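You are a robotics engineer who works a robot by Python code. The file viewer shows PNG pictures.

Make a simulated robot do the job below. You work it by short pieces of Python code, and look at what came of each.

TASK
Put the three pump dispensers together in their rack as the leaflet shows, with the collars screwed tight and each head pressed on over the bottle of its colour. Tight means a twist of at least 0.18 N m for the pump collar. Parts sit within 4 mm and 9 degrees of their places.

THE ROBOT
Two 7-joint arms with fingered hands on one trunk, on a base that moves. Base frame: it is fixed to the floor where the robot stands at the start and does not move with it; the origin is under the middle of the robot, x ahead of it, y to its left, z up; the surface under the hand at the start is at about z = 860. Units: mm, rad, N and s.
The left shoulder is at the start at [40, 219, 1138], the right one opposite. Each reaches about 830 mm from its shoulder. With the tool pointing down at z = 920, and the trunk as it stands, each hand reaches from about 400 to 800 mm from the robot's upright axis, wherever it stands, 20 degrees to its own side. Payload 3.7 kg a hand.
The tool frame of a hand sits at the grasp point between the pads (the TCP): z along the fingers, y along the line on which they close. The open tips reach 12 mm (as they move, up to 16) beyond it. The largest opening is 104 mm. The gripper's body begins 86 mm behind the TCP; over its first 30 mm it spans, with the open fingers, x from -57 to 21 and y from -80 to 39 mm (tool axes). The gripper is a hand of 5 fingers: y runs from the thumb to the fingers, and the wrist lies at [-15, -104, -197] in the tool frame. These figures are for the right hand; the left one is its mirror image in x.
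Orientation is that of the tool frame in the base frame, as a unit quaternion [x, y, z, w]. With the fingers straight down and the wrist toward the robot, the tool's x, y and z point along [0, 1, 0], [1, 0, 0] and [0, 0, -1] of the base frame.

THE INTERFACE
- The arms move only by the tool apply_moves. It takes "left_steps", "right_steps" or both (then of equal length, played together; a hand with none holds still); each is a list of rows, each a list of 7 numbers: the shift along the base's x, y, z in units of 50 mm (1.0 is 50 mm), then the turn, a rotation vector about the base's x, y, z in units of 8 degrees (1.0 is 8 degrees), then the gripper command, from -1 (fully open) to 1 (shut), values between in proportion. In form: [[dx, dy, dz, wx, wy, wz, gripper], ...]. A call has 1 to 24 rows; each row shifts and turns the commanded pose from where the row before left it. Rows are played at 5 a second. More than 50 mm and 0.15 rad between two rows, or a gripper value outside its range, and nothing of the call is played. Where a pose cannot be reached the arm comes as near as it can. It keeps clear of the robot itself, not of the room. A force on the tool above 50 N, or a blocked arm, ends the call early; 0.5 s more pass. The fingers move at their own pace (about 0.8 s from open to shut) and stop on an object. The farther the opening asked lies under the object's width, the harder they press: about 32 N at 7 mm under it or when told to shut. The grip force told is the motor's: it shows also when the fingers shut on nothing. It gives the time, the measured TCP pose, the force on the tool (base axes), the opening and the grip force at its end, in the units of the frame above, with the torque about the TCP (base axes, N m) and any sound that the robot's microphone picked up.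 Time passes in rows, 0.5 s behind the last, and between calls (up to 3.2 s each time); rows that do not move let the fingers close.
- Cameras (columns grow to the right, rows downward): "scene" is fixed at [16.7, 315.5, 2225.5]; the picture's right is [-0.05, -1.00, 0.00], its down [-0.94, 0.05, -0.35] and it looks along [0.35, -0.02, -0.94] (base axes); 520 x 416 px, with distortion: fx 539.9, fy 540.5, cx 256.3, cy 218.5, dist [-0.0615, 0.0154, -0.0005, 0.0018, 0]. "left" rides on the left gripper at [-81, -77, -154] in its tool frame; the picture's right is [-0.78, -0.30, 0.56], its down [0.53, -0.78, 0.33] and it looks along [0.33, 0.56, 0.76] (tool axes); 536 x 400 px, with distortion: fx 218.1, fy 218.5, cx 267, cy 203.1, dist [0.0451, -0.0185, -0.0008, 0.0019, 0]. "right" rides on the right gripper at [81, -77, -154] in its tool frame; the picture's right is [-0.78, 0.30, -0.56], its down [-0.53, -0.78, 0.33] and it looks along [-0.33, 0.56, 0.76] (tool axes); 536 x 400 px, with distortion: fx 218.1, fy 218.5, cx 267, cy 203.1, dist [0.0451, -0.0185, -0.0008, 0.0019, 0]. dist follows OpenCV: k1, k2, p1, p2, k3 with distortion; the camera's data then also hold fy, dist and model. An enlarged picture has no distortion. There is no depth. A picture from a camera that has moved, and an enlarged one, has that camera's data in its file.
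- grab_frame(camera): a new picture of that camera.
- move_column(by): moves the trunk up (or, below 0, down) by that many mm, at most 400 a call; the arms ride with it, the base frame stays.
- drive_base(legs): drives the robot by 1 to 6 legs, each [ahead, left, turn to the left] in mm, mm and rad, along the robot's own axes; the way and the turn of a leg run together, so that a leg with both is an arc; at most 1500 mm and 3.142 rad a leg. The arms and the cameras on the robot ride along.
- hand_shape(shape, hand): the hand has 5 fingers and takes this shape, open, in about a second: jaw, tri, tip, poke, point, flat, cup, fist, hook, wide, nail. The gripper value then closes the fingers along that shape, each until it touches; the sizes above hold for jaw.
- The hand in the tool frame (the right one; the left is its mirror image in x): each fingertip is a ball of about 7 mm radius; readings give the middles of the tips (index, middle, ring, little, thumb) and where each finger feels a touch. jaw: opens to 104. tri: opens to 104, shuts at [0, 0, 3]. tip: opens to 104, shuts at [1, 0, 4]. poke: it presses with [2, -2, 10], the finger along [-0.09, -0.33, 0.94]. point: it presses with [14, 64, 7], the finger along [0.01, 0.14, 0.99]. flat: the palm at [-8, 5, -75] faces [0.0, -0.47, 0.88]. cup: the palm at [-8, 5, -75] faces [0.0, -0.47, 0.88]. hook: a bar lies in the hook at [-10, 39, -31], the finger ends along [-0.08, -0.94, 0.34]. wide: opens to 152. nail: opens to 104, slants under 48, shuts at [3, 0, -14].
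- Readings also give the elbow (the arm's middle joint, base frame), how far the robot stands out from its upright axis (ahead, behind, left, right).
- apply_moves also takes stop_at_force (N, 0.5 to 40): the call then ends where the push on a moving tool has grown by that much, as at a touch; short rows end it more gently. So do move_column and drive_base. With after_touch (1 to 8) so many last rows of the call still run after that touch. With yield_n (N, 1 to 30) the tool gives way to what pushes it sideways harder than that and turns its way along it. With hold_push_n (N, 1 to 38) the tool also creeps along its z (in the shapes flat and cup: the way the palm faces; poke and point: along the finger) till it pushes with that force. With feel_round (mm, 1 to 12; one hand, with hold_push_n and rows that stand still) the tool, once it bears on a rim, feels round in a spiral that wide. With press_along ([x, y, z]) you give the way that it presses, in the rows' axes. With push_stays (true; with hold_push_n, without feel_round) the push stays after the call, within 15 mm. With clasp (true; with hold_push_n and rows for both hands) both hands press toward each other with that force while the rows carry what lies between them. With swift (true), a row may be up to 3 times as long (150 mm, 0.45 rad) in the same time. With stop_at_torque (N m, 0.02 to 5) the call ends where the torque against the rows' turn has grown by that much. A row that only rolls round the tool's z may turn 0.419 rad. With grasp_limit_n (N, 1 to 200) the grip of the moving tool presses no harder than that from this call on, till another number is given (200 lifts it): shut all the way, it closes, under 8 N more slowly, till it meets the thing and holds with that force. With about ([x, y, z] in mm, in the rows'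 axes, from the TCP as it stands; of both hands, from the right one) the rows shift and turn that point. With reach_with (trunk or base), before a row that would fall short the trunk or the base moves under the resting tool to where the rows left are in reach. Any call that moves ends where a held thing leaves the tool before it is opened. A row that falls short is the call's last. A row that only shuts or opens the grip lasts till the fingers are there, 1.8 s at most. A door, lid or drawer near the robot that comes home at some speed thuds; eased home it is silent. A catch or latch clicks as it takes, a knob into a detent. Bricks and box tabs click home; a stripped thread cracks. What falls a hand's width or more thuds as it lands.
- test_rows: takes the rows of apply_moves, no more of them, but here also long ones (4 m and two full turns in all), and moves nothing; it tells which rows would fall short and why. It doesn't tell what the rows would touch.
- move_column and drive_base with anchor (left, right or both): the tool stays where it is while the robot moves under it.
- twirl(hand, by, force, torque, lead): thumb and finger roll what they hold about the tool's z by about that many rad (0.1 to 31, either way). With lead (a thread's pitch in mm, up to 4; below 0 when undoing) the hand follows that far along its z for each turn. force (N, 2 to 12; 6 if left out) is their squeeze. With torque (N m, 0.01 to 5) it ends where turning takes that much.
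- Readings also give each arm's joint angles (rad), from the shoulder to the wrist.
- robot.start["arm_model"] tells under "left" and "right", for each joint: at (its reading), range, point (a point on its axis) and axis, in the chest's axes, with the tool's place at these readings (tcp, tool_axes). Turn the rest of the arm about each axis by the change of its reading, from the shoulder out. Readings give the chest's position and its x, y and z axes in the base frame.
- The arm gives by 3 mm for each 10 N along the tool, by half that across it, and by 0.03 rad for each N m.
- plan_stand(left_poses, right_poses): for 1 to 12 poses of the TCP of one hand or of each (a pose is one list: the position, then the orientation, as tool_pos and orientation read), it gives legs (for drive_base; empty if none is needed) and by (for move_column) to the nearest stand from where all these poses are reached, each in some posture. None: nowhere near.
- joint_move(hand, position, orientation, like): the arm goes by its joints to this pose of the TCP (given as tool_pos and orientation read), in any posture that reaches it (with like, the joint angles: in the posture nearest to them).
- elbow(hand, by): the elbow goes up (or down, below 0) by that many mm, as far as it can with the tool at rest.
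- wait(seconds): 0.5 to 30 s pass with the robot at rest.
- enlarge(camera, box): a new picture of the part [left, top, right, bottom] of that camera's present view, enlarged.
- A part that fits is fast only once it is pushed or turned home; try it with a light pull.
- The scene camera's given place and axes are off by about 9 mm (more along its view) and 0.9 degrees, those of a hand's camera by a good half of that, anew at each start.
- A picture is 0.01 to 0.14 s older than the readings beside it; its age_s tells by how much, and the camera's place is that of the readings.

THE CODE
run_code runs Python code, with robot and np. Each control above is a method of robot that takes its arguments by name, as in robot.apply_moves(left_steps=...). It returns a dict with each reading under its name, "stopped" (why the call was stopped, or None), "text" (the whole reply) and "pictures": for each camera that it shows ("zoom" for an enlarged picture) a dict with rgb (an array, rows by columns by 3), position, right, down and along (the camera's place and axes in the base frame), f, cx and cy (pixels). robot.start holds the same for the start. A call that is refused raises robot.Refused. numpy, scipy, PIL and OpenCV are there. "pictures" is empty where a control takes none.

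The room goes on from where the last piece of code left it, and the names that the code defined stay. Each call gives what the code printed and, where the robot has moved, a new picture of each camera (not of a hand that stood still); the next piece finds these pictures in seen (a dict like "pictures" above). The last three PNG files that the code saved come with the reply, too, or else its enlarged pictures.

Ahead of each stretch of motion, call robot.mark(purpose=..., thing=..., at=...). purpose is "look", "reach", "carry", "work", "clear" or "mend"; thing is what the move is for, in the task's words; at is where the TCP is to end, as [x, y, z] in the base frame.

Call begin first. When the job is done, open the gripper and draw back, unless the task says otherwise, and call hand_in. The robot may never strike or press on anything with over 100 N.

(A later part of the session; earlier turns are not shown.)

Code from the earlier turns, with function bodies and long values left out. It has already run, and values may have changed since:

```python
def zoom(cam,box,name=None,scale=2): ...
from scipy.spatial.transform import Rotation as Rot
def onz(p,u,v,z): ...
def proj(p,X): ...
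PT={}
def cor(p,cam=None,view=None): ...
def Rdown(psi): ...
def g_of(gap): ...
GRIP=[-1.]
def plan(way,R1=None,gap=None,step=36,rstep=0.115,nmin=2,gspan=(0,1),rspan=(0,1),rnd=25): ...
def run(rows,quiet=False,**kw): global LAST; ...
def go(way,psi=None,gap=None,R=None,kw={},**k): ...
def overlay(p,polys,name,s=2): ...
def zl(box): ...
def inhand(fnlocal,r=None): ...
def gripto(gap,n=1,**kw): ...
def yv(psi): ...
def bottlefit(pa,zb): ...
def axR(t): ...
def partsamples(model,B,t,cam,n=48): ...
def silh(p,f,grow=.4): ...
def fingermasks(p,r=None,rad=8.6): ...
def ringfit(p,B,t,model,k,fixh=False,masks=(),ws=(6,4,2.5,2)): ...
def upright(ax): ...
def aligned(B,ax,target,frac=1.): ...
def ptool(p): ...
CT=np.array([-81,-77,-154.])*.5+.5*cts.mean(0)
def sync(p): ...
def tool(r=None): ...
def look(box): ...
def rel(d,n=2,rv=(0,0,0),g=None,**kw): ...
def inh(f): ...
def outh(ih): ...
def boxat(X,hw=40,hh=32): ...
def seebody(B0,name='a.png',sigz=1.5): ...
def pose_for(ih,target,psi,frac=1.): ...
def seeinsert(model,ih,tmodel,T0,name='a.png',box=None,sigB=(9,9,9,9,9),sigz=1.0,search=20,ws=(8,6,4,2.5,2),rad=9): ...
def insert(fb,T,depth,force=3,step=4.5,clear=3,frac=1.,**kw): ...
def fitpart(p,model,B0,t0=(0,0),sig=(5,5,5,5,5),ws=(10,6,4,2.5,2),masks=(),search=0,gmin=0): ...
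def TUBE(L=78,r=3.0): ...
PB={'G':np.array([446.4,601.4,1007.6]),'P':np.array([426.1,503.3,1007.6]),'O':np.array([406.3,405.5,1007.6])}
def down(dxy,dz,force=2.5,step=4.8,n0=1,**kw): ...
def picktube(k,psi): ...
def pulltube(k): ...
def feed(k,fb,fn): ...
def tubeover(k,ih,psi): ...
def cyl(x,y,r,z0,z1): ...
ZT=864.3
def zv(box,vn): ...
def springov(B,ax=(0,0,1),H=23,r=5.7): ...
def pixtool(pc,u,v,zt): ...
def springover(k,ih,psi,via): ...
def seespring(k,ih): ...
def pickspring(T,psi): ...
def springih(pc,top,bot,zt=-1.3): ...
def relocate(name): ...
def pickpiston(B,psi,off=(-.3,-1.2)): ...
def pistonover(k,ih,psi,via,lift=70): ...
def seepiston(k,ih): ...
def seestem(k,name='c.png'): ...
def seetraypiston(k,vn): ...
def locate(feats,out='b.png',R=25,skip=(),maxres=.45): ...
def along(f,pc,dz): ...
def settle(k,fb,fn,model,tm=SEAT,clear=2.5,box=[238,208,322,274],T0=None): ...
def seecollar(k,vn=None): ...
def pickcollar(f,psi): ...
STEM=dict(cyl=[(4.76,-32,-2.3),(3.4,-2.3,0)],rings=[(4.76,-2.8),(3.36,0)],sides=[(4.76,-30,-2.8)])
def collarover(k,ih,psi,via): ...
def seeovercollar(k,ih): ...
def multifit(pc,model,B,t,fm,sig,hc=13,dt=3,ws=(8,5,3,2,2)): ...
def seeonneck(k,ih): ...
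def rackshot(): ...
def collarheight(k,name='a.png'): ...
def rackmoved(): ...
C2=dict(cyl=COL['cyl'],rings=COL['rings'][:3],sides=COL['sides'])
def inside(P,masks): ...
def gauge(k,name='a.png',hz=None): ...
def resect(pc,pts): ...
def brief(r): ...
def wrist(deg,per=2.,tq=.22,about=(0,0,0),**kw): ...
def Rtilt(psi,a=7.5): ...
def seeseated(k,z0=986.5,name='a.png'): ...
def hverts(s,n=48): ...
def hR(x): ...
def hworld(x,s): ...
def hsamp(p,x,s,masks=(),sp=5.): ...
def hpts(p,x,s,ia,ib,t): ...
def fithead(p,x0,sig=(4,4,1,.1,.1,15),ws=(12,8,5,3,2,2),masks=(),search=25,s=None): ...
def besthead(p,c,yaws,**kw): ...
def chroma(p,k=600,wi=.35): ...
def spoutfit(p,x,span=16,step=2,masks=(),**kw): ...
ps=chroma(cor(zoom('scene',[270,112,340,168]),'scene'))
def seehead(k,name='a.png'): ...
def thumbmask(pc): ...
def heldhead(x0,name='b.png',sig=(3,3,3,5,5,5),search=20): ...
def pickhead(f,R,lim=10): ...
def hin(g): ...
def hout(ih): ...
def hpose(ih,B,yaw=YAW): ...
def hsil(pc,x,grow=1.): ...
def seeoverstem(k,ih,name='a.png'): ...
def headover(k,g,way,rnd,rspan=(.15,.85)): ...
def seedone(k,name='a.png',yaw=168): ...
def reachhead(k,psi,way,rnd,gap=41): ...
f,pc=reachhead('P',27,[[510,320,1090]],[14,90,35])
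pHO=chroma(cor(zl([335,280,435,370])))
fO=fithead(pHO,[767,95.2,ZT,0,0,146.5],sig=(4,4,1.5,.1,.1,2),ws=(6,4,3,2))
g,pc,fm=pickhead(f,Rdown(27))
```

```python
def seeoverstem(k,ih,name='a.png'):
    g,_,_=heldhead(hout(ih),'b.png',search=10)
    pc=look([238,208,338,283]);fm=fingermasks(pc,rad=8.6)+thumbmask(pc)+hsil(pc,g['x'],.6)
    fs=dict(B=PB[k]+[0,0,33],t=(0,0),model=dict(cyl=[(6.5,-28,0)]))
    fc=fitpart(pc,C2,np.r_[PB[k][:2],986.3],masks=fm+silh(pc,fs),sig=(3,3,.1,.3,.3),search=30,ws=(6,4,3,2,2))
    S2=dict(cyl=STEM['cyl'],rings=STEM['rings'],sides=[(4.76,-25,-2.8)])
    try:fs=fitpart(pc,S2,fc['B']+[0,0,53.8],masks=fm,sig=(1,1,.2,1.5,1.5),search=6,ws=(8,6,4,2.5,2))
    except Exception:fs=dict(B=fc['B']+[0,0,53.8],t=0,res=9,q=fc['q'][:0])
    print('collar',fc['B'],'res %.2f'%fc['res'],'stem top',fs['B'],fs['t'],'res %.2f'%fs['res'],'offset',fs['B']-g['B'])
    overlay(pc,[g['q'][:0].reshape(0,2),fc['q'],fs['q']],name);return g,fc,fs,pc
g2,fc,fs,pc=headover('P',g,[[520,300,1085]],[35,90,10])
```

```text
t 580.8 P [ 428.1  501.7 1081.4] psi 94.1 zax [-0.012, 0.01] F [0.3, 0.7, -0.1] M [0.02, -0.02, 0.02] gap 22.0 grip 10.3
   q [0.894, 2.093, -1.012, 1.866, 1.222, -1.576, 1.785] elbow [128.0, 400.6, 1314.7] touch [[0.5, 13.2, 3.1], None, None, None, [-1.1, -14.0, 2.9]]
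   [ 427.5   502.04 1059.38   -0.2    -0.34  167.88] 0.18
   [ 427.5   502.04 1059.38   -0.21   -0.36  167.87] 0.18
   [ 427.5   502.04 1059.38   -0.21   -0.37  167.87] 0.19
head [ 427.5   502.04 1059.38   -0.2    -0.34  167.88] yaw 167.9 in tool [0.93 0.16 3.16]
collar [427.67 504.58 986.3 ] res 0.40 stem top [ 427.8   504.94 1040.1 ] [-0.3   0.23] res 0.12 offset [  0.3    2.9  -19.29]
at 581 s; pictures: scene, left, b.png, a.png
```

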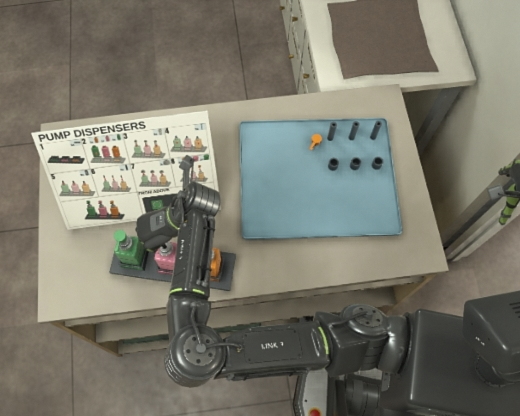

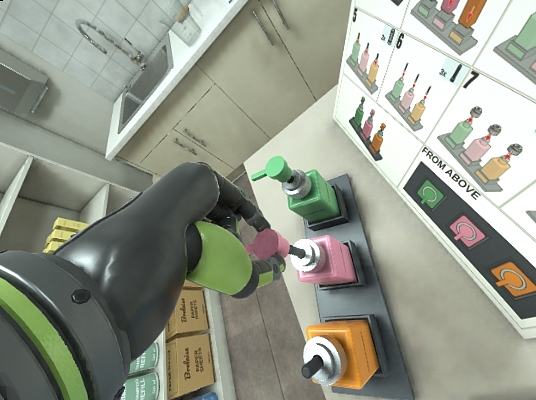

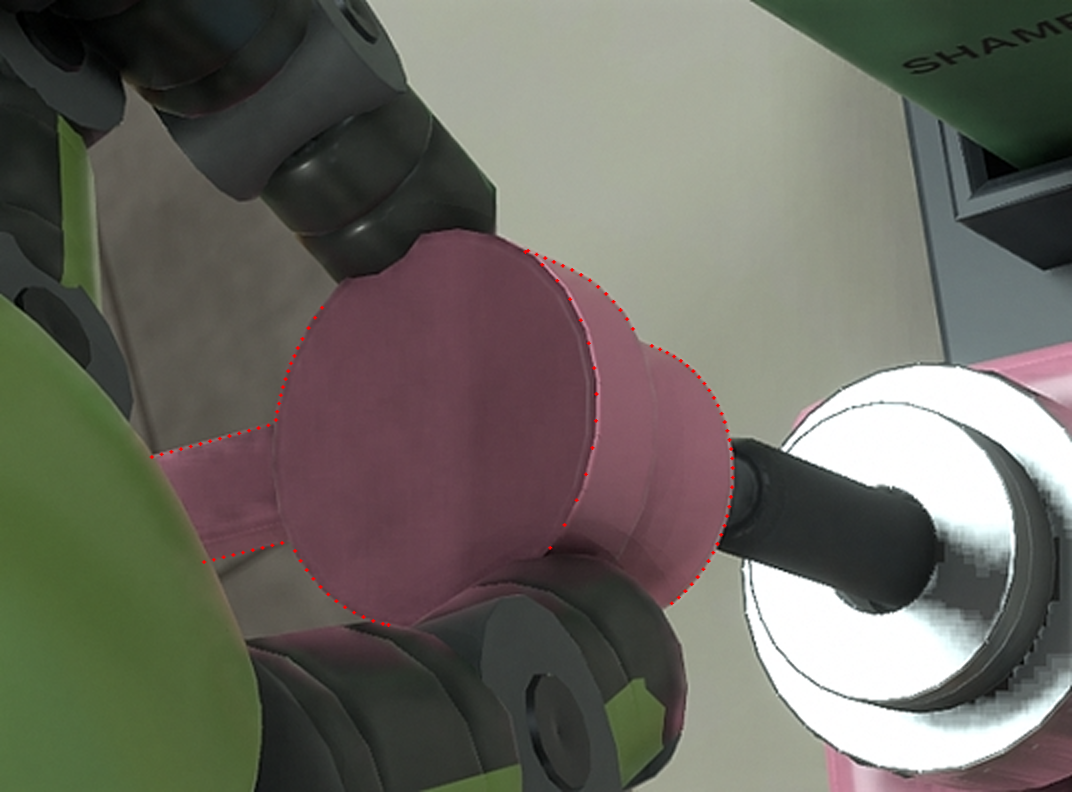

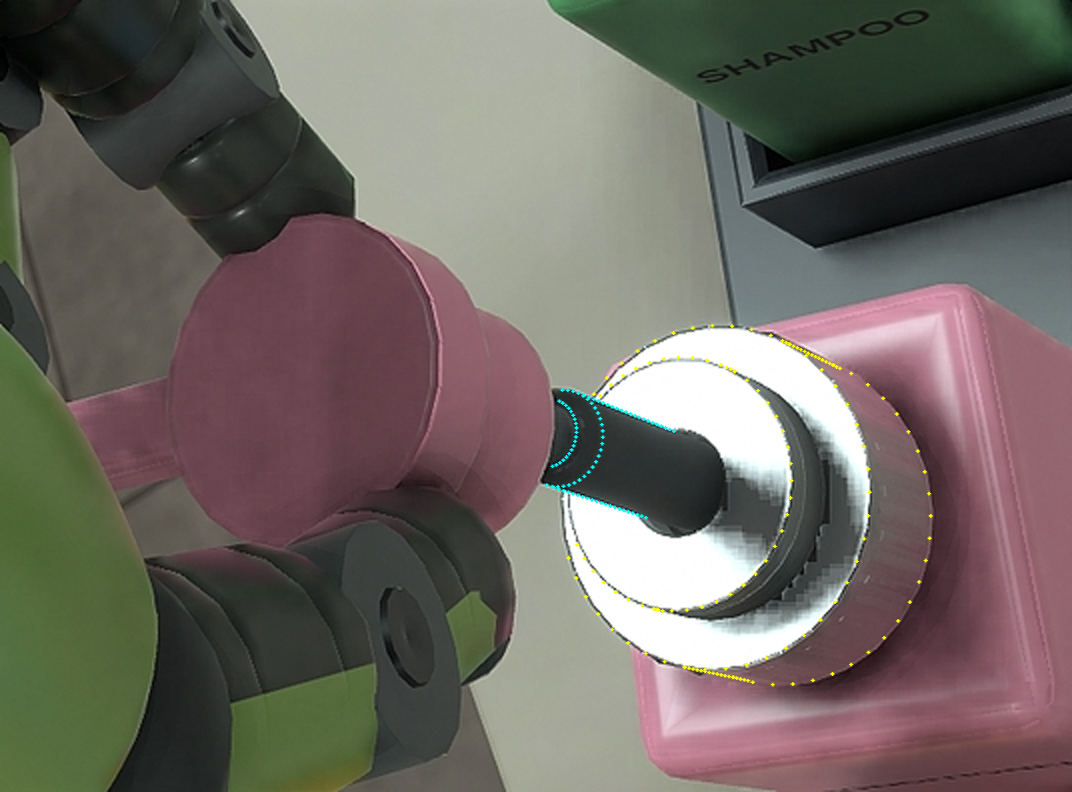

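```python
def puthead(k,g2,fs,yaw=167.):
    nm={'G':'green','P':'pink','O':'orange'}[k]+' head'
    ih=hin(g2);T=fs['B'].copy();T[:2]=g2['B'][:2]+.88*(T[:2]-g2['B'][:2]);P1,R1=hpose(ih,T+[0,0,6],yaw);P,R=tool()
    rv=np.degrees(Rot.from_matrix(R1@R.T).as_rotvec());d=P1-P;gg=GRIP[0]
    rows=[[*(d/50/3).tolist(),*(rv/8/3).tolist(),gg]]*3+[[0,0,-3.9/50,0,0,0,gg]]*4
    r=run(rows,stop_at_force=5)
    g3,pc,fm=heldhead(hout(ih),'b.png',search=15)
    if r['stopped'] or np.abs(g3['t']).max()>4:print('check');return ih
    robot.mark(purpose='work',thing=nm,at=[*PB[k][:2].round().tolist(),1040])
    r=run([[0,0,-1/50,0,0,0,1.]]+[[0,0,-3/50,0,0,0,1.]]*7,stop_at_force=12,grasp_limit_n=17);print(r['left_fingertips'])
    global g4
    g4,pc,fm=heldhead(hout(ih),'c.png',search=15);return ih
ih=puthead('P',g2,fs)
```

```text
t 582.6 P [ 427.7  505.5 1054.8] psi 93.1 zax [-0.014, 0.016] F [0.0, -0.1, 3.3] M [0.02, 0.02, 0.0] gap 22.1 grip 9.9
   q [0.888, 2.082, -1.098, 1.878, 1.18, -1.497, 1.824] elbow [133.4, 404.5, 1312.4] touch [[0.5, 14.0, 4.6], None, None, None, [-1.1, -14.3, 3.8]]
   [ 427.04  504.56 1032.72    0.21    0.69  166.82] 0.17
   [ 427.04  504.55 1032.72    0.17    0.68  166.83] 0.18
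   [ 427.04  504.55 1032.72    0.18    0.69  166.83] 0.18
head [ 427.04  504.56 1032.72    0.21    0.69  166.82] yaw 166.8 in tool [0.92 0.19 2.66]
t 584.6 P [ 428.7  505.4 1048. ] psi 93.2 zax [-0.009, 0.02] F [0.6, -1.2, 6.0] M [-0.05, 0.02, -0.01] gap 21.6 grip 17.5
   q [0.885, 2.079, -1.119, 1.881, 1.164, -1.477, 1.845] elbow [133.0, 404.3, 1310.6] touch [[0.2, 12.7, 3.1], None, None, None, [-0.9, -14.0, 3.2]]
    ['heard: snap', "stopped in row 7 (left hand): the force on the tool changed by as much as was asked; the commanded pose now lies on the row's line, as far along as the tool got"]
[[-0.9, 16.9, 3.8], [7.9, -3.4, -58.9], [25.7, -5.1, -67.2], [36.6, -4.1, -70.9], [-1.2, -18.8, 2.8]]
   [ 427.78  505.03 1025.62    0.01    1.46  167.58] 0.18
   [ 427.78  505.03 1025.61   -0.02    1.44  167.58] 0.19
   [ 427.78  505.04 1025.62    0.04    1.45  167.57] 0.19
head [ 427.78  505.03 1025.62    0.01    1.46  167.58] yaw 167.6 in tool [ 0.59 -0.22  1.79]
at 585 s; pictures: scene, left, b.png, c.png
```

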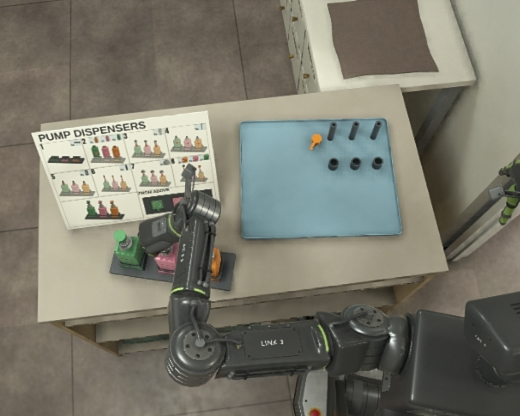

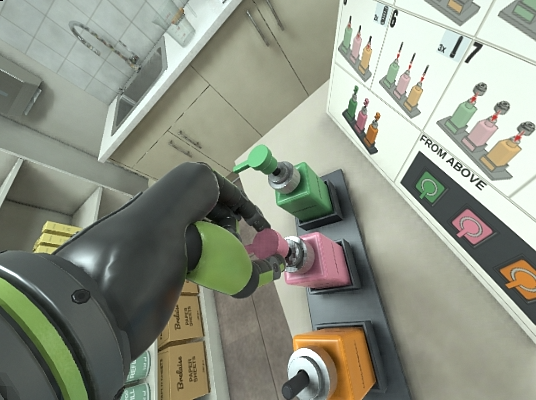

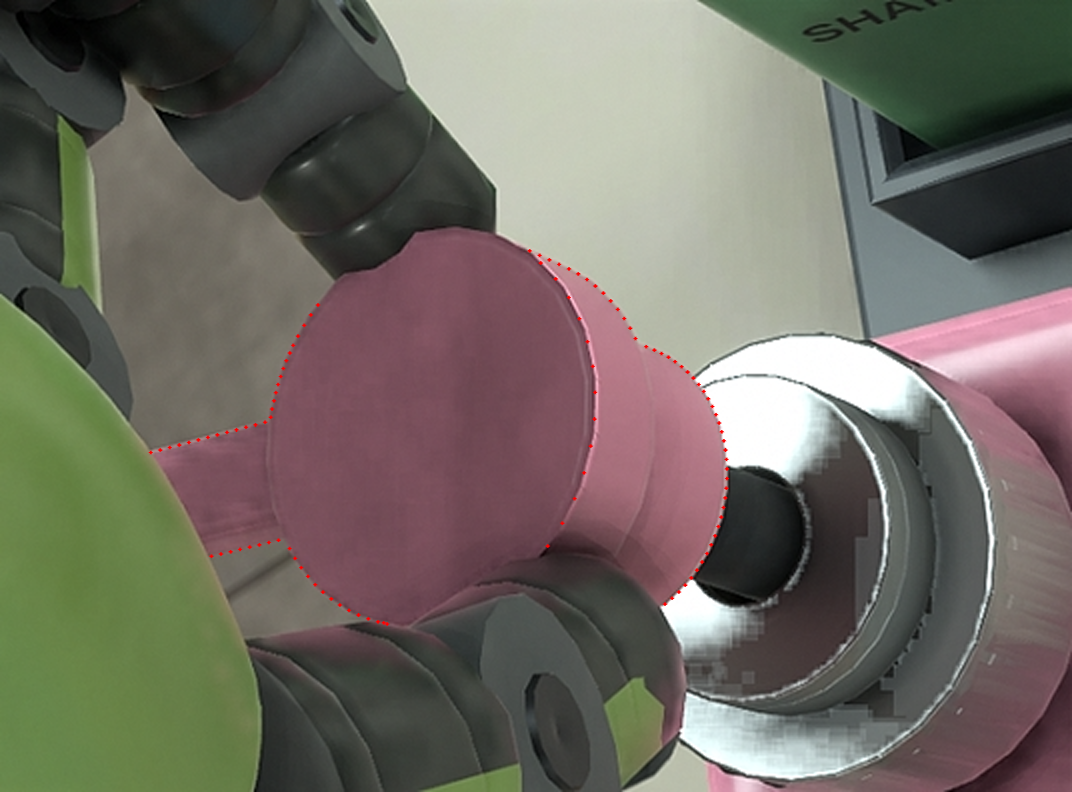

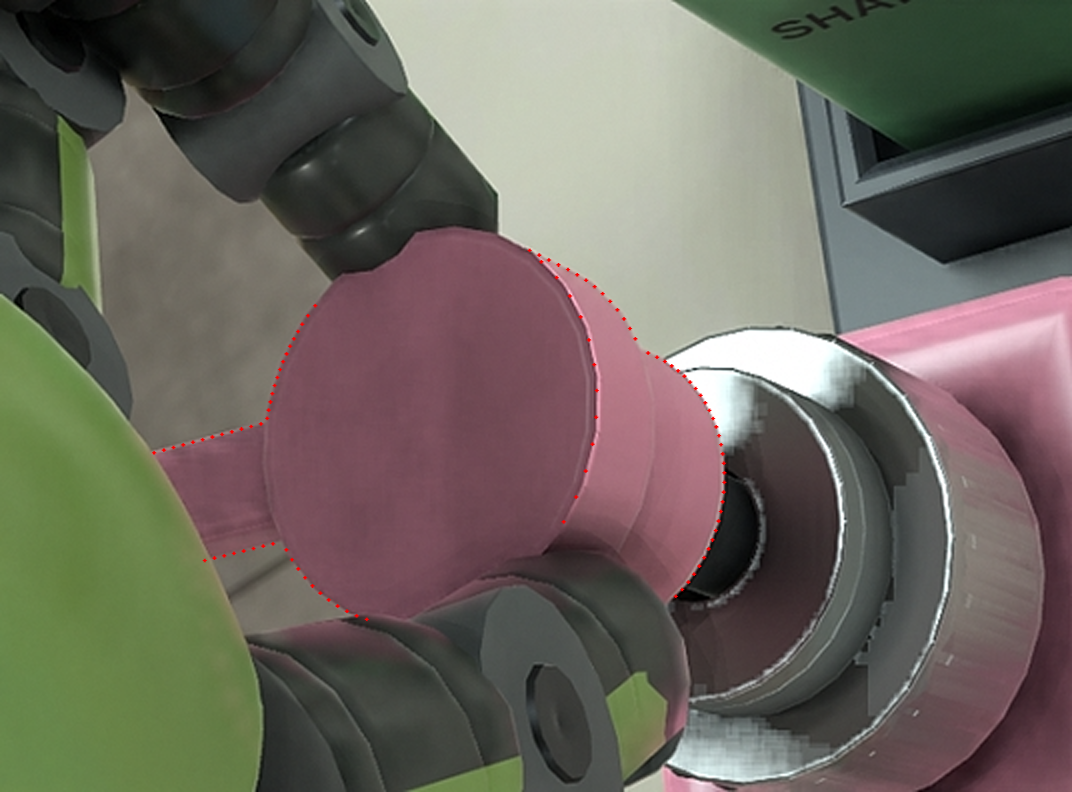

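```python
robot.mark(purpose='clear',thing='pink head',at=[428,504,1085])
r=run([[0,0,2.5/50,0,0,0,1.],[0,0,2/50,0,0,0,g_of(26)],[0,0,0,0,0,0,g_of(42)]])
g3,fc,pc=seedone('P','c.png')
# room for the hand beside the tube holder at the orange head
for psi in(40,48,56):
    R=Rdown(psi);print(psi,(np.array([778,52.6,941])-np.r_[PT['hO'][:2],888])@R,(np.array([776.5,-9.4,941])-np.r_[PT['hO'][:2],888])@R,'cam',np.r_[PT['hO'][:2],888]+R@CT)
```

```text
t 586.2 P [ 428.   505.5 1048.4] psi 93.2 zax [-0.016, 0.012] F [0.3, 1.0, -0.2] M [0.01, 0.01, -0.01] gap 42.1 grip 0.1
   q [0.883, 2.077, -1.107, 1.88, 1.178, -1.491, 1.833] elbow [135.2, 403.0, 1311.9] touch None
head [ 427.59  505.07 1026.59   -0.3     0.22  167.26] res 0.19 collar [428.45 504.67 987.8 ] res 0.56 foot over collar top 14.6
40 [-39.84 -18.84 -53.  ] [-86.37 -59.84 -53.  ] cam [ 760.38  -16.3  1041.99]
48 [-36.83 -24.2  -53.  ] [-77.2  -71.28 -53.  ] cam [ 775.96  -16.11 1041.99]
56 [-33.1  -29.09 -53.  ] [-66.53 -81.33 -53.  ] cam [ 791.37  -13.76 1041.99]
at 586 s; pictures: scene, left, c.png
```

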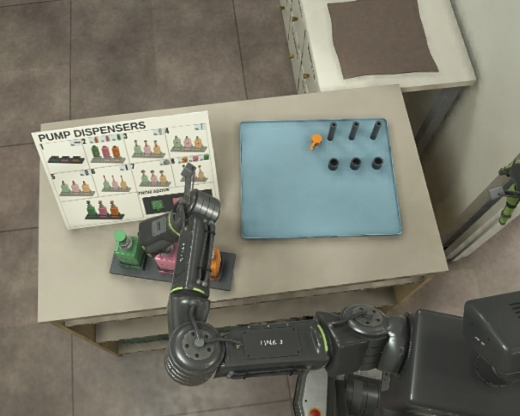

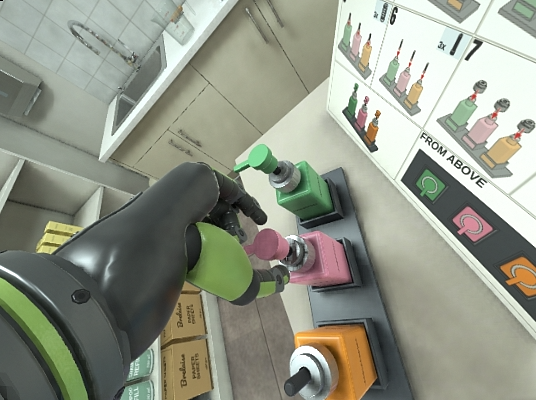

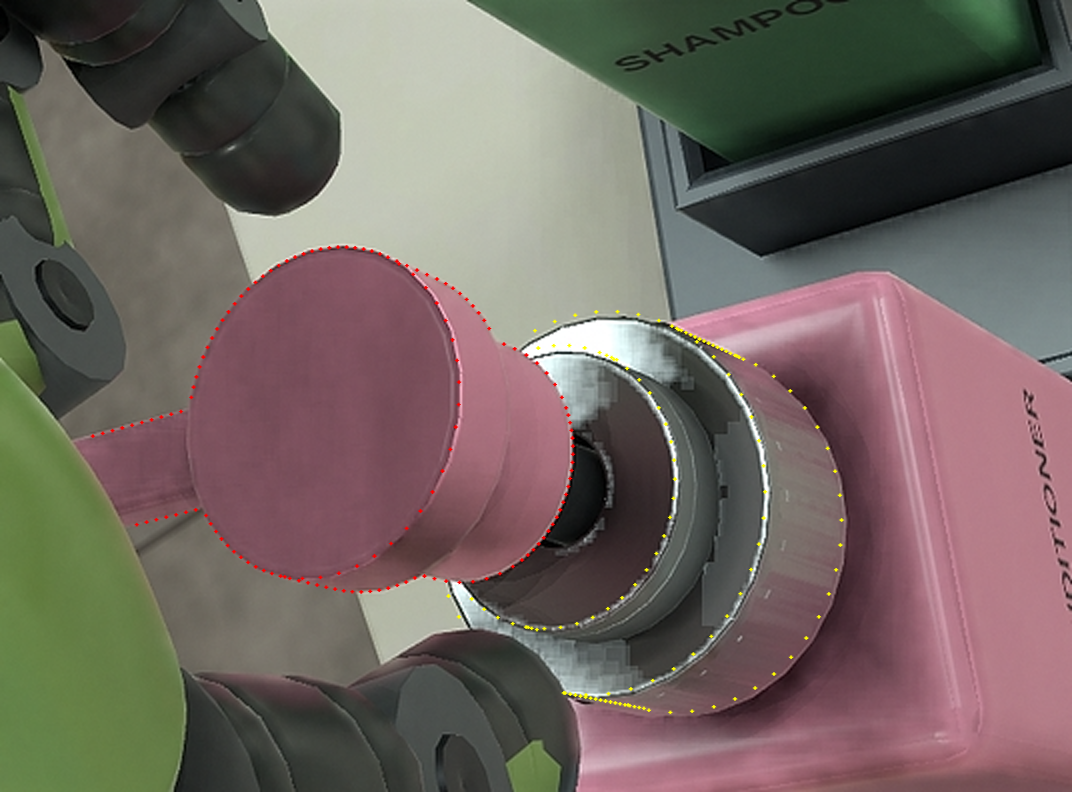

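```python
f,pc=reachhead('O',50,[[520,310,1090]],[14,90,30])
p=zoom('scene',[105,222,245,300],'b.png')
```

```text
20 left hand would fall short: row 17, 18, 19, 20 (row 17: joint 1, 2 at its end (1 is at the shoulder); short by 7.0 mm and 0.0 rad; another posture of the arm reaches the last pose; with reach_with the robot looks for a place from which the rows are in reach)
left fingertips at the last pose, as now bent (base frame): [[784.0, 117.0, 908.0], [756.0, 98.0, 959.0], [743.0, 107.0, 967.0], [733.0, 114.0, 974.0], [747.0, 73.0, 909.0]]
at 586 s; pictures: scene, b.png
```

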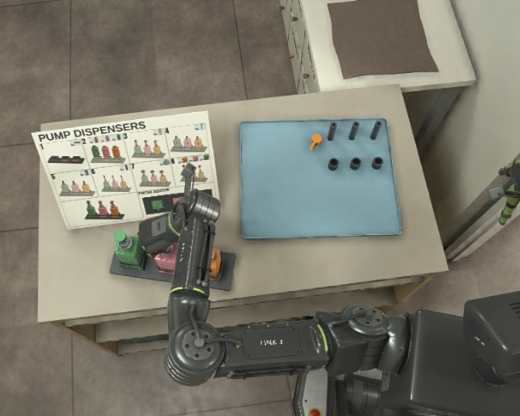

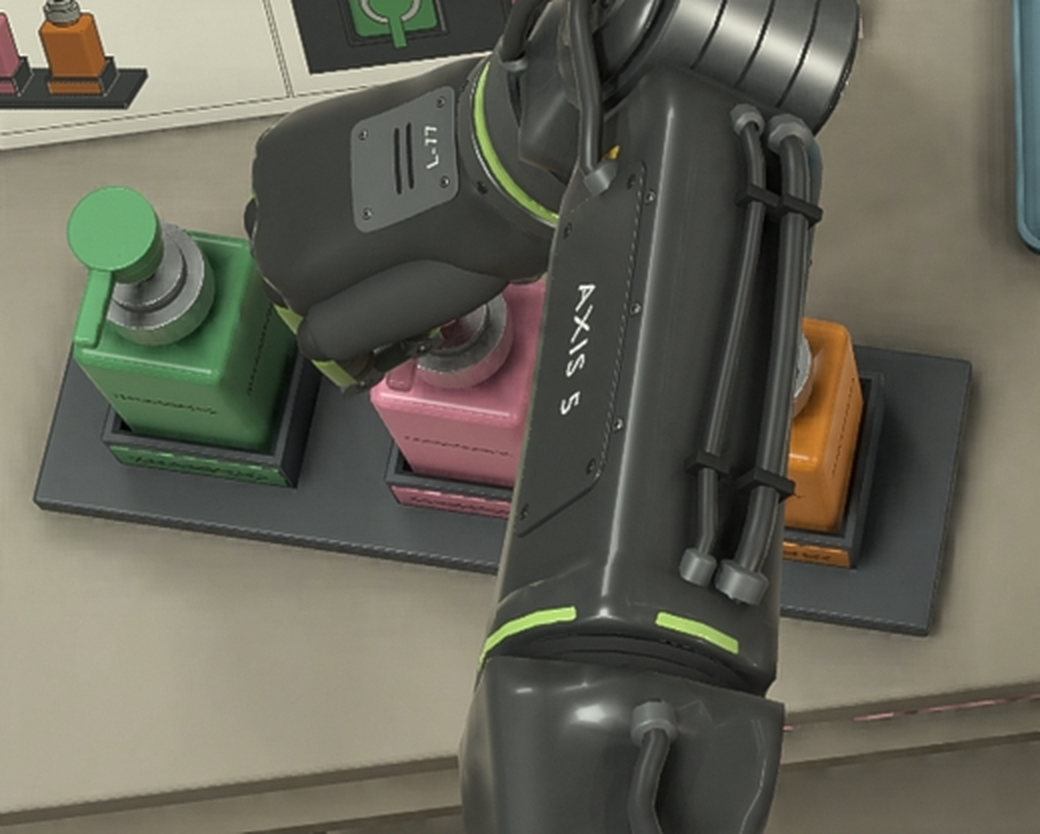

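```python
P,R=tool();c=PT['hO'];OK=[]
for psi in(50,44,38):
  for via in([520,310,1090],[560,320,1092],[600,270,1080]):
    for rs in((.1,.5),(.1,.88)):
        R1=Rdown(psi);H=np.r_[c[:2]-(R1@np.array([0,-1,3.6]))[:2],912]
        rows=plan([[P[0],P[1],1094],via,[H[0]-4,H[1]+2,965],H],R1,gap=41,rnd=[14,90,30],rspan=rs)
        t=robot.test_rows(left_steps=rows+[[0,0,-.5,0,0,0,rows[-1][6]]])['text'] if len(rows)<24 else 'long'
        print(psi,via,rs,len(rows),t.split('\n')[0][:110])
```

```text
50 [520, 310, 1090] (0.1, 0.5) 20 every row is in reach
50 [520, 310, 1090] (0.1, 0.88) 20 left hand would fall short: row 17, 18, 19, 20, 21 (row 17: joint 1, 2 at its end (1 is at the shoulder); shor
50 [560, 320, 1092] (0.1, 0.5) 20 every row is in reach
50 [560, 320, 1092] (0.1, 0.88) 20 left hand would fall short: row 17, 18, 19, 20, 21 (row 17: joint 1, 2 at its end (1 is at the shoulder); shor
50 [600, 270, 1080] (0.1, 0.5) 20 every row is in reach
50 [600, 270, 1080] (0.1, 0.88) 20 left hand would fall short: row 17, 18, 19, 20, 21 (row 17: joint 1, 2 at its end (1 is at the shoulder); shor
44 [520, 310, 1090] (0.1, 0.5) 21 every row is in reach
44 [520, 310, 1090] (0.1, 0.88) 20 left hand would fall short: row 18, 19, 20, 21 (row 18: joint 1, 2 at its end (1 is at the shoulder); short by
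44 [560, 320, 1092] (0.1, 0.5) 21 every row is in reach
44 [560, 320, 1092] (0.1, 0.88) 20 every row is in reach
44 [600, 270, 1080] (0.1, 0.5) 21 every row is in reach
44 [600, 270, 1080] (0.1, 0.88) 20 every row is in reach
38 [520, 310, 1090] (0.1, 0.5) 23 every row is in reach
38 [520, 310, 1090] (0.1, 0.88) 20 left hand would fall short: row 18, 19, 20, 21 (row 18: joint 1, 2 at its end (1 is at the shoulder); short by
38 [560, 320, 1092] (0.1, 0.5) 23 every row is in reach
38 [560, 320, 1092] (0.1, 0.88) 20 every row is in reach
38 [600, 270, 1080] (0.1, 0.5) 23 every row is in reach
38 [600, 270, 1080] (0.1, 0.88) 20 every row is in reach
at 586 s; pictures: scene
```

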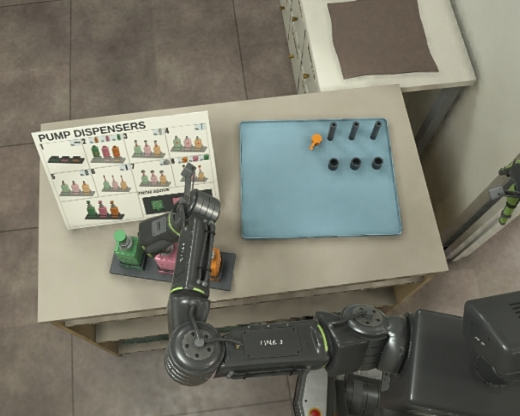

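```python
robot.mark(purpose='reach',thing='orange head',at=[767,95,888])
R1=Rdown(47);H=np.r_[c[:2]-(R1@np.array([0,-1,3.6]))[:2],912]
rows=plan([[P[0],P[1],1094],[550,310,1090],[H[0]-4,H[1]+2,965],H],R1,gap=41,rnd=[14,90,30],rspan=(.1,.5))
t=robot.test_rows(left_steps=rows)['text'];print(t)
if t.startswith('every'):
    r=run(rows);f,pc=seehead('O');p=zoom('scene',[105,222,245,300],'b.png')
```

```text
every row is in reach
left fingertips at the last pose, as now bent (base frame): [[785.0, 116.0, 908.0], [756.0, 99.0, 959.0], [743.0, 108.0, 968.0], [734.0, 116.0, 975.0], [746.0, 74.0, 909.0]]
t 590.6 P [766.6  96.3 911.8] psi 47.1 zax [0.004, -0.001] F [0.3, 0.1, 0.5] M [0.05, -0.01, 0.03] gap 42.4 grip 0.1
   q [1.051, 0.567, -0.937, 1.119, 0.391, -1.574, 1.438] elbow [436.9, 190.9, 1097.2] touch None
[767.7   96.18 864.11   0.01  -0.01 147.02] 0.15441175017820502 in tool [ 0.01 -0.7  27.7 ]
at 591 s; pictures: scene, left, a.png, b.png
```

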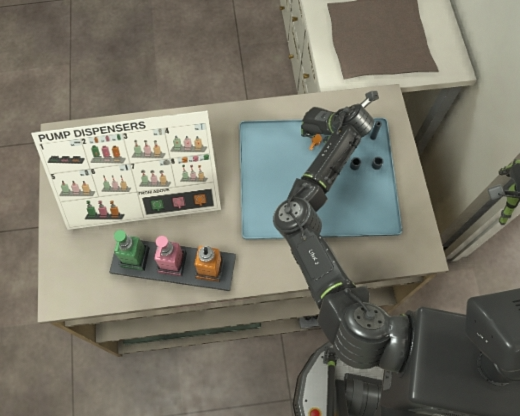

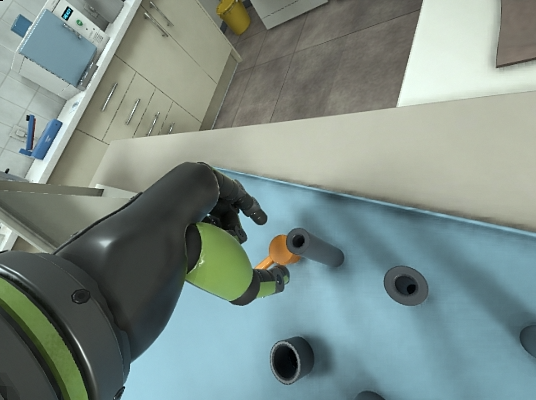

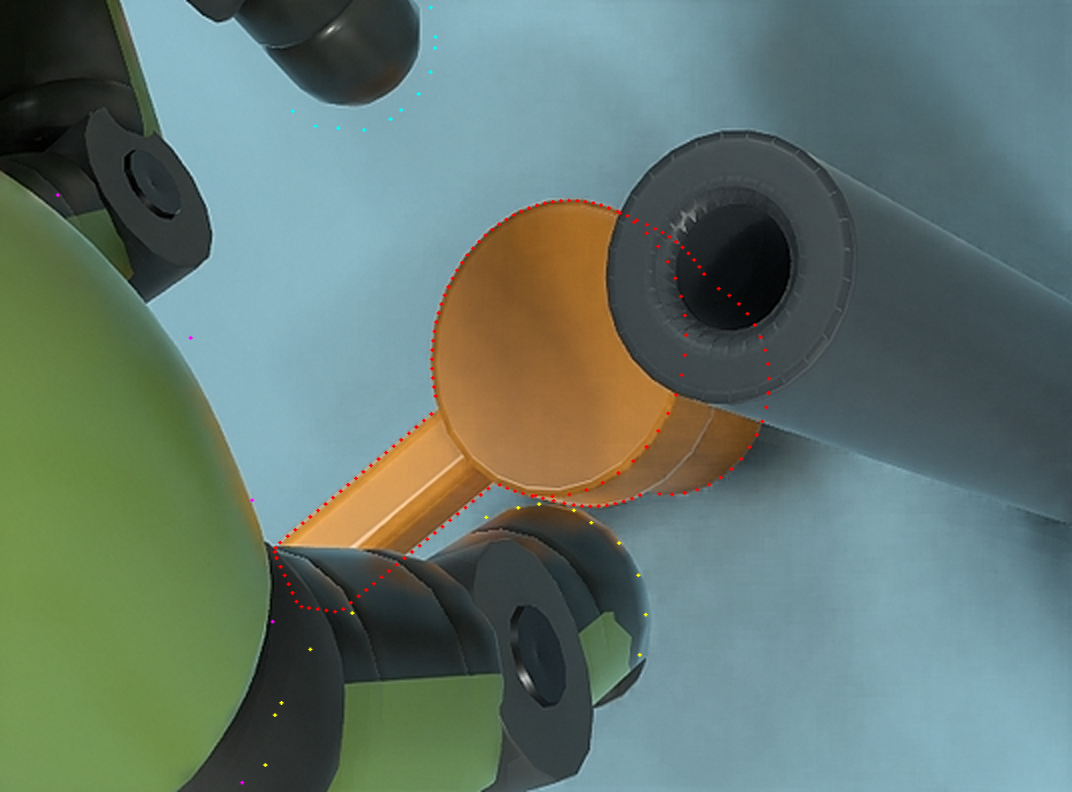

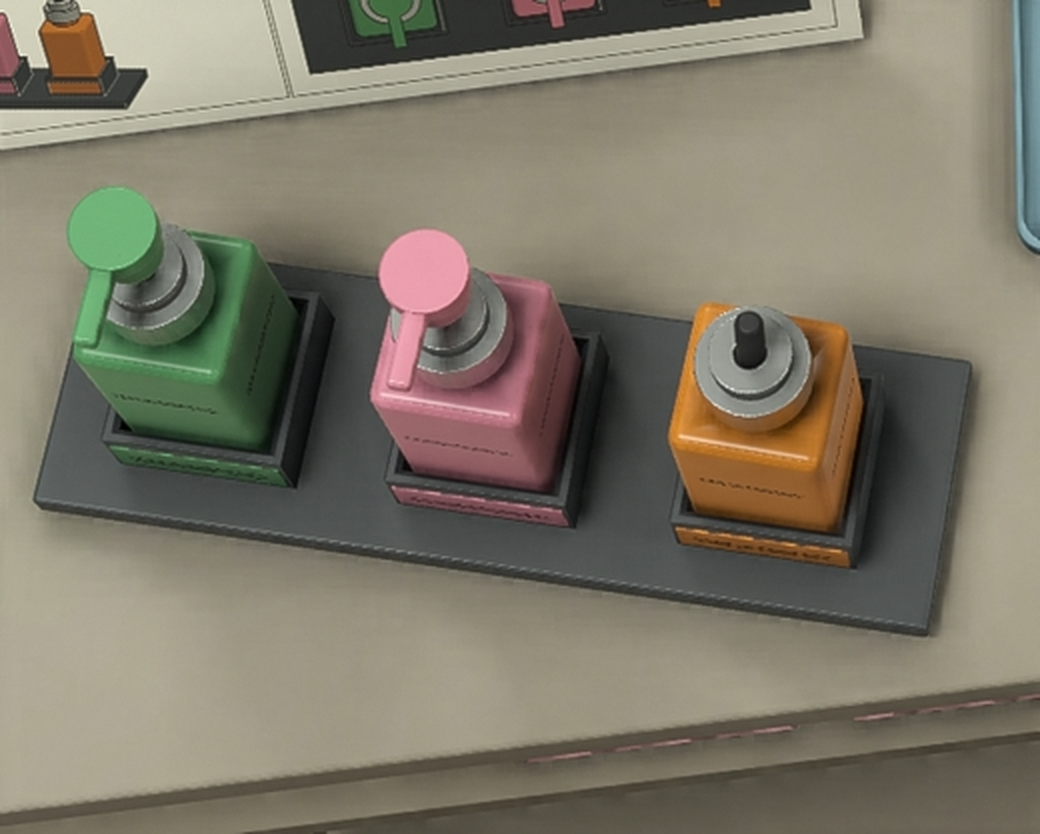

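```python
R1=Rdown(51)
r=go(f['B']+[0,0,19.8]-R1@np.array([0,-1,3.6]),R=R1,step=5,kw=dict(stop_at_force=3))
if not r['stopped']:
    r=gripto(0,2,grasp_limit_n=10);print(r['left_fingertips'])
    _tm=thumbmask
    def thumbmask(pc):
        m=_tm(pc);m.append(proj(pc,inhand(np.array([[-3,-22,2],[4,-27,-12],[10,-34,-24],[8,-44,-34],[-12,-44,-34],[-10,-26,0]],float))).astype(np.float32))
        if tool()[0][2]<950:m+=silh(pc,dict(B=np.array([778.6,53.2,864]),t=(0,0),model=dict(cyl=[(8.5,0,77.5)])),1.5)
        return m
    g,pc,fm=heldhead(f['x']);overlay(pc,[g['q']]+fm,'b.png')
```

```text
t 592.3 P [768.   95.1 888.4] psi 51.0 zax [-0.004, -0.005] F [-0.4, 0.2, -0.7] M [0.03, -0.02, 0.01] gap 42.4 grip 0.1
   q [1.031, 0.522, -0.937, 1.038, 0.363, -1.555, 1.496] elbow [436.1, 175.9, 1085.2] touch None
t 593.8 P [768.   95.3 888.6] psi 51.0 zax [-0.004, -0.005] F [-1.3, -1.2, -0.1] M [-0.02, -0.01, 0.01] gap 24.4 grip 9.6
   q [1.031, 0.524, -0.937, 1.038, 0.363, -1.555, 1.496] elbow [436.1, 175.9, 1085.2] touch [[0.2, 14.1, 4.9], None, None, None, [0.1, -13.5, 2.9]]
[[0.3, 17.6, 3.8], [9.4, -4.5, -51.4], [24.9, -7.0, -59.1], [35.6, -8.1, -65.1], [-0.3, -19.2, 2.6]]
   [767.54  96.23 863.51  -2.38  -1.2  149.09] 0.18
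   [767.24  96.42 864.22   1.2    0.16 149.63] 0.18
   [767.2   96.4  863.95   0.18   0.15 149.69] 0.19
head [767.54  96.23 863.51  -2.38  -1.2  149.09] yaw 149.1 in tool [1.37 1.29 4.47]
at 594 s; pictures: scene, left, b.png
```

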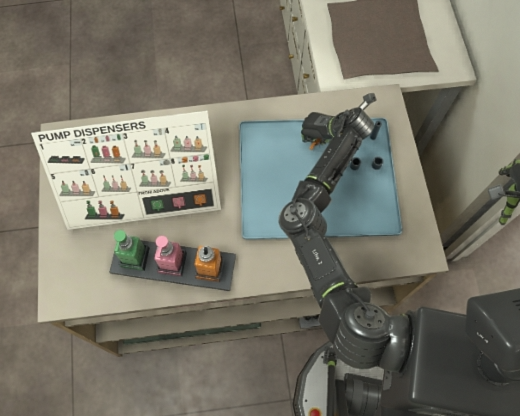

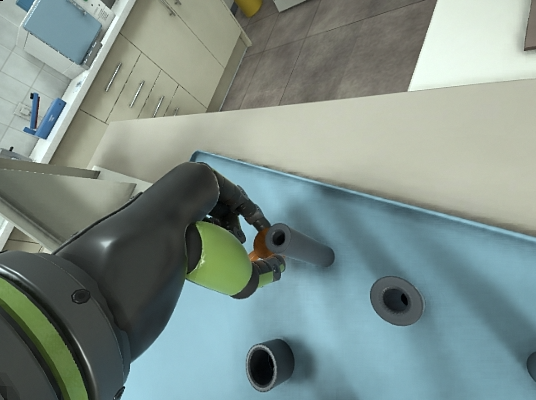

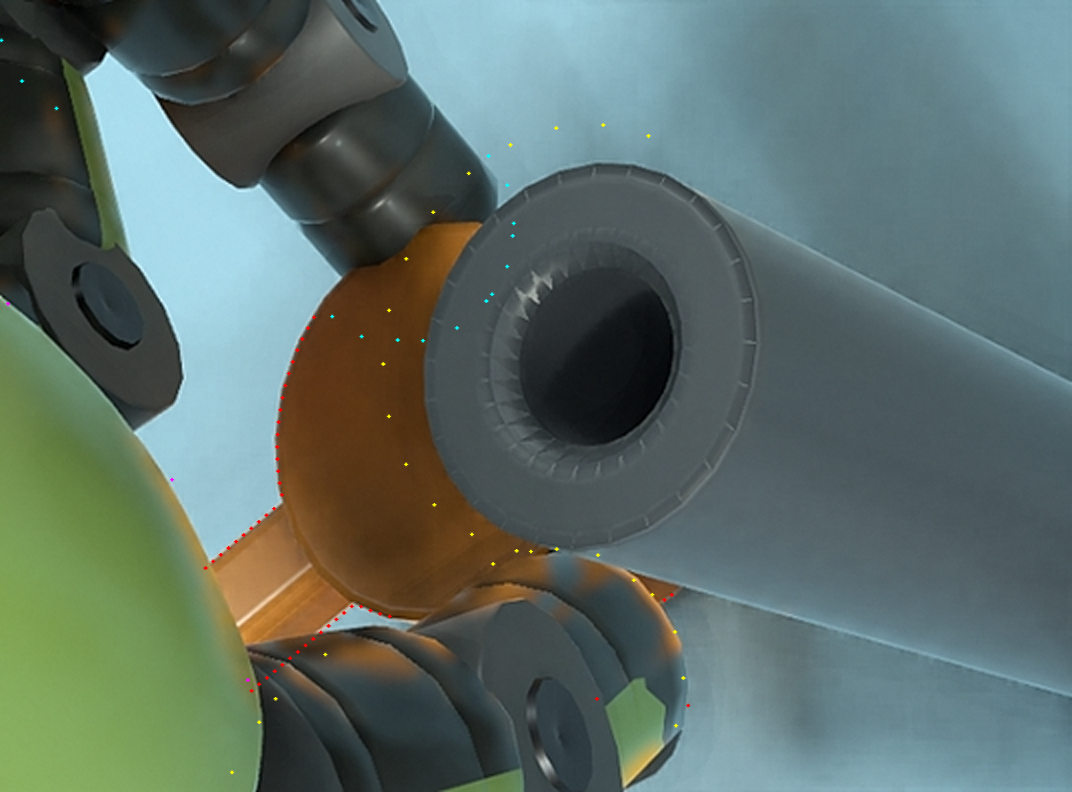

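```python
x=np.array([767.2,96.3,864.3,0,0,149.5]);g=dict(B=x[:3],R=hR(x))
PB['O']=np.array([407.2,405.5,1007.6])
g2,fc,fs,pc=headover('O',g,[[540,290,1085]],[20,80,10],rspan=(.4,.92))
```

```text
t 597.9 P [ 405.5  405.6 1082.5] psi 69.0 zax [0.002, -0.0] F [-0.3, 0.0, -0.8] M [-0.01, -0.02, -0.01] gap 22.0 grip 10.0
   q [0.997, 2.272, -1.075, 2.286, 1.208, -1.382, 1.672] elbow [74.8, 387.1, 1334.4] touch [[-0.4, 12.7, 3.6], None, None, None, [-0.5, -14.4, 3.8]]
   [ 405.72  406.82 1059.16   -0.93   -0.3   168.97] 0.21
   [ 405.71  406.8  1059.15   -1.07   -0.29  169.02] 0.21
   [ 405.72  406.81 1059.15   -1.     -0.32  168.98] 0.21
head [ 405.72  406.82 1059.16   -0.93   -0.3   168.97] yaw 169.0 in tool [0.73 0.69 4.05]
collar [407.16 406.71 986.29] res 0.47 stem top [ 407.77  405.49 1040.06] [ 0.01 -0.33] res 0.22 offset [  2.06  -1.33 -19.1 ]
at 598 s; pictures: scene, left, b.png, a.png
```

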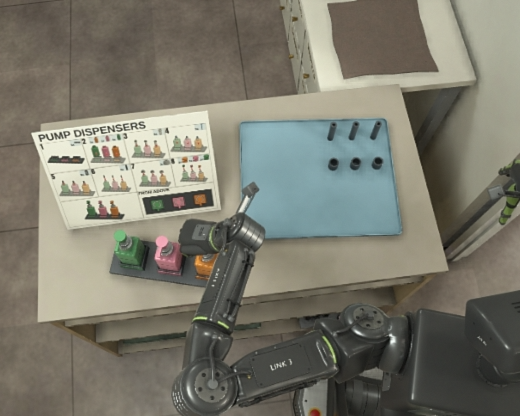

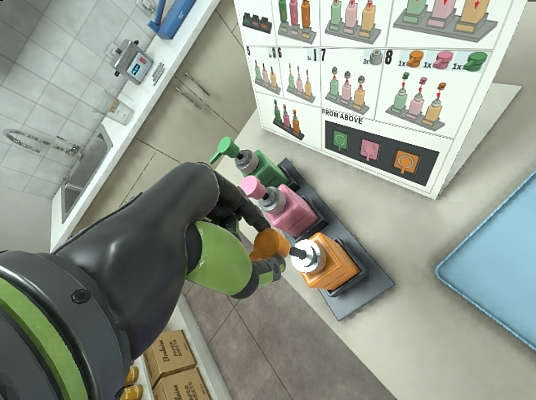

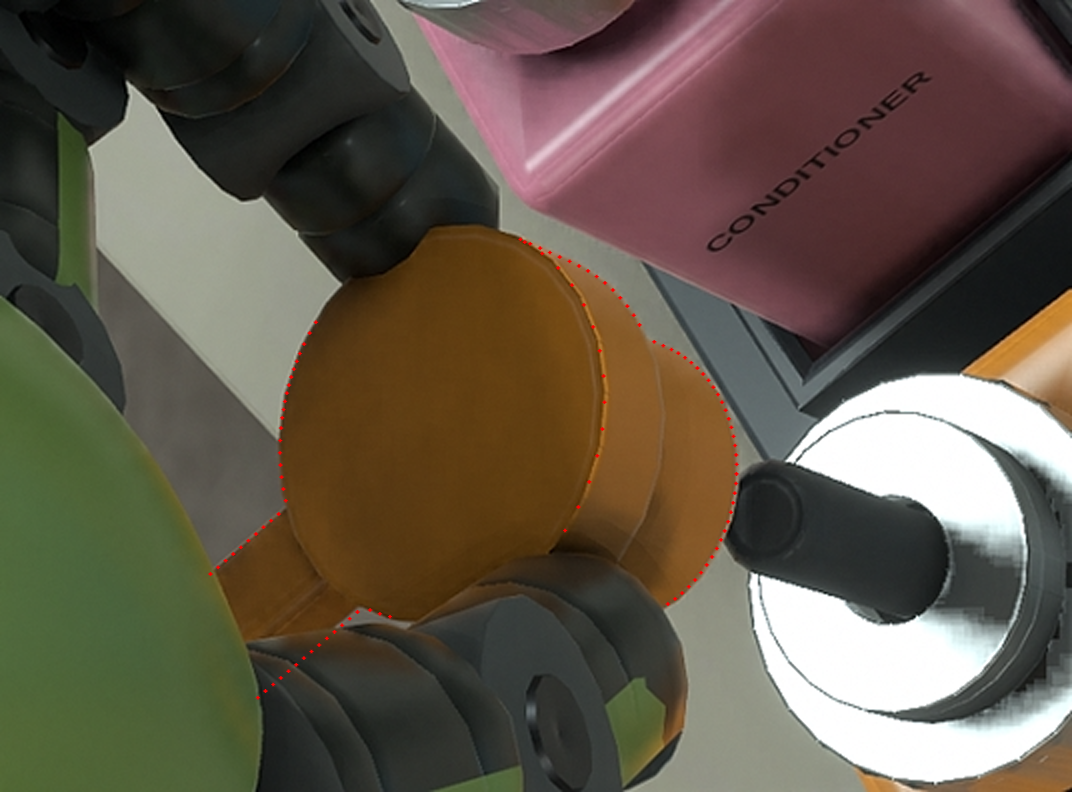

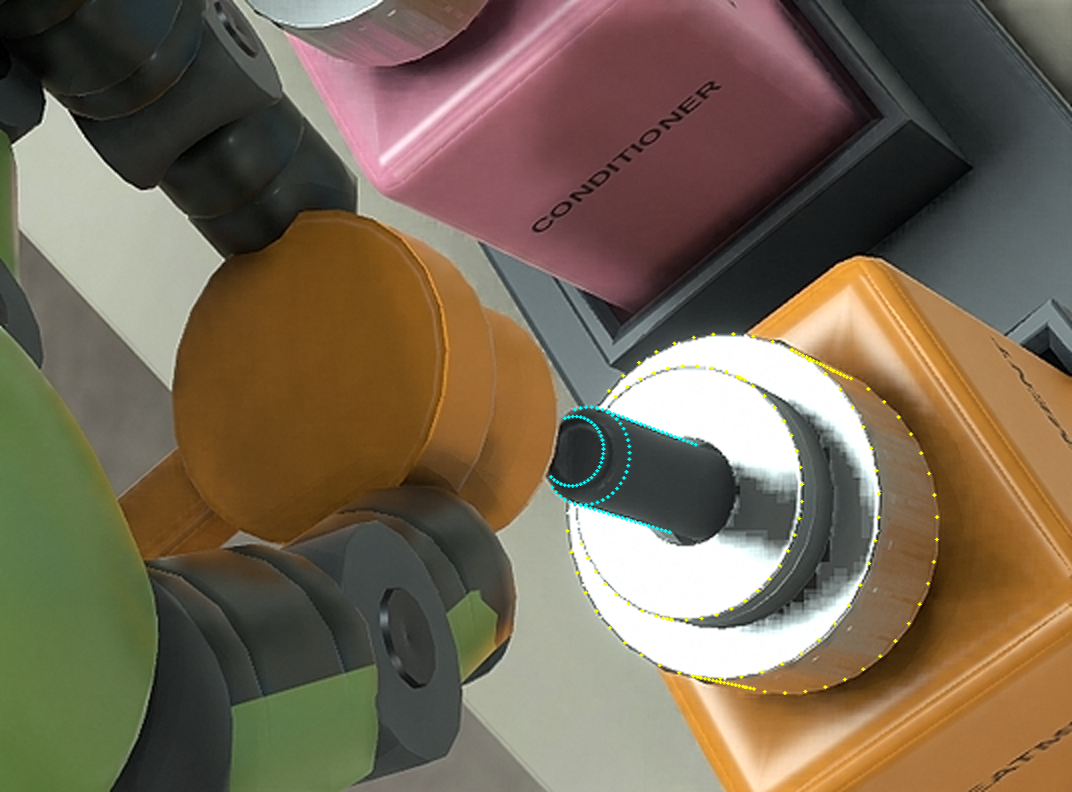

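```python
ih=puthead('O',g2,fs)
```

```text
t 599.7 P [ 408.6  405.5 1055.2] psi 67.0 zax [-0.003, 0.017] F [0.4, -0.7, 3.1] M [-0.02, -0.01, -0.01] gap 22.0 grip 9.5
   q [0.988, 2.239, -1.161, 2.302, 1.11, -1.337, 1.71] elbow [80.5, 392.4, 1325.2] touch [[0.2, 13.0, 3.5], None, None, None, [-1.9, -14.3, 1.9]]
   [ 408.37  406.39 1031.48    1.08    1.61  167.07] 0.20
   [ 408.37  406.41 1031.48    1.14    1.59  167.03] 0.21
   [ 408.37  406.4  1031.49    1.14    1.61  167.05] 0.22
head [ 408.37  406.39 1031.48    1.08    1.61  167.07] yaw 167.1 in tool [0.71 0.7  3.48]
t 601.6 P [ 409.   405.5 1049.4] psi 66.9 zax [0.005, 0.024] F [-0.6, -0.3, 7.3] M [-0.01, 0.0, 0.0] gap 20.7 grip 17.3
   q [0.984, 2.236, -1.187, 2.313, 1.075, -1.319, 1.738] elbow [83.8, 394.3, 1327.6] touch [[-0.3, 12.6, 3.9], None, None, None, [-1.0, -14.3, 3.3]]
    ['heard: snap', "stopped in row 7 (left hand): the force on the tool changed by as much as was asked; the commanded pose now lies on the row's line, as far along as the tool got"]
[[0.1, 16.8, 3.8], [9.8, -1.6, -59.3], [25.3, -4.7, -64.8], [37.0, -4.6, -70.8], [-0.3, -19.2, 2.6]]
   [ 407.47  406.75 1025.73    2.      2.1   168.  ] 0.22
   [ 407.47  406.75 1025.72    2.      2.08  167.98] 0.23
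   [ 407.48  406.76 1025.72    2.01    2.06  167.97] 0.23
head [ 407.47  406.75 1025.73    2.      2.1   168.  ] yaw 168.0 in tool [0.8  0.83 3.13]
at 602 s; pictures: scene, left, b.png, c.png
```

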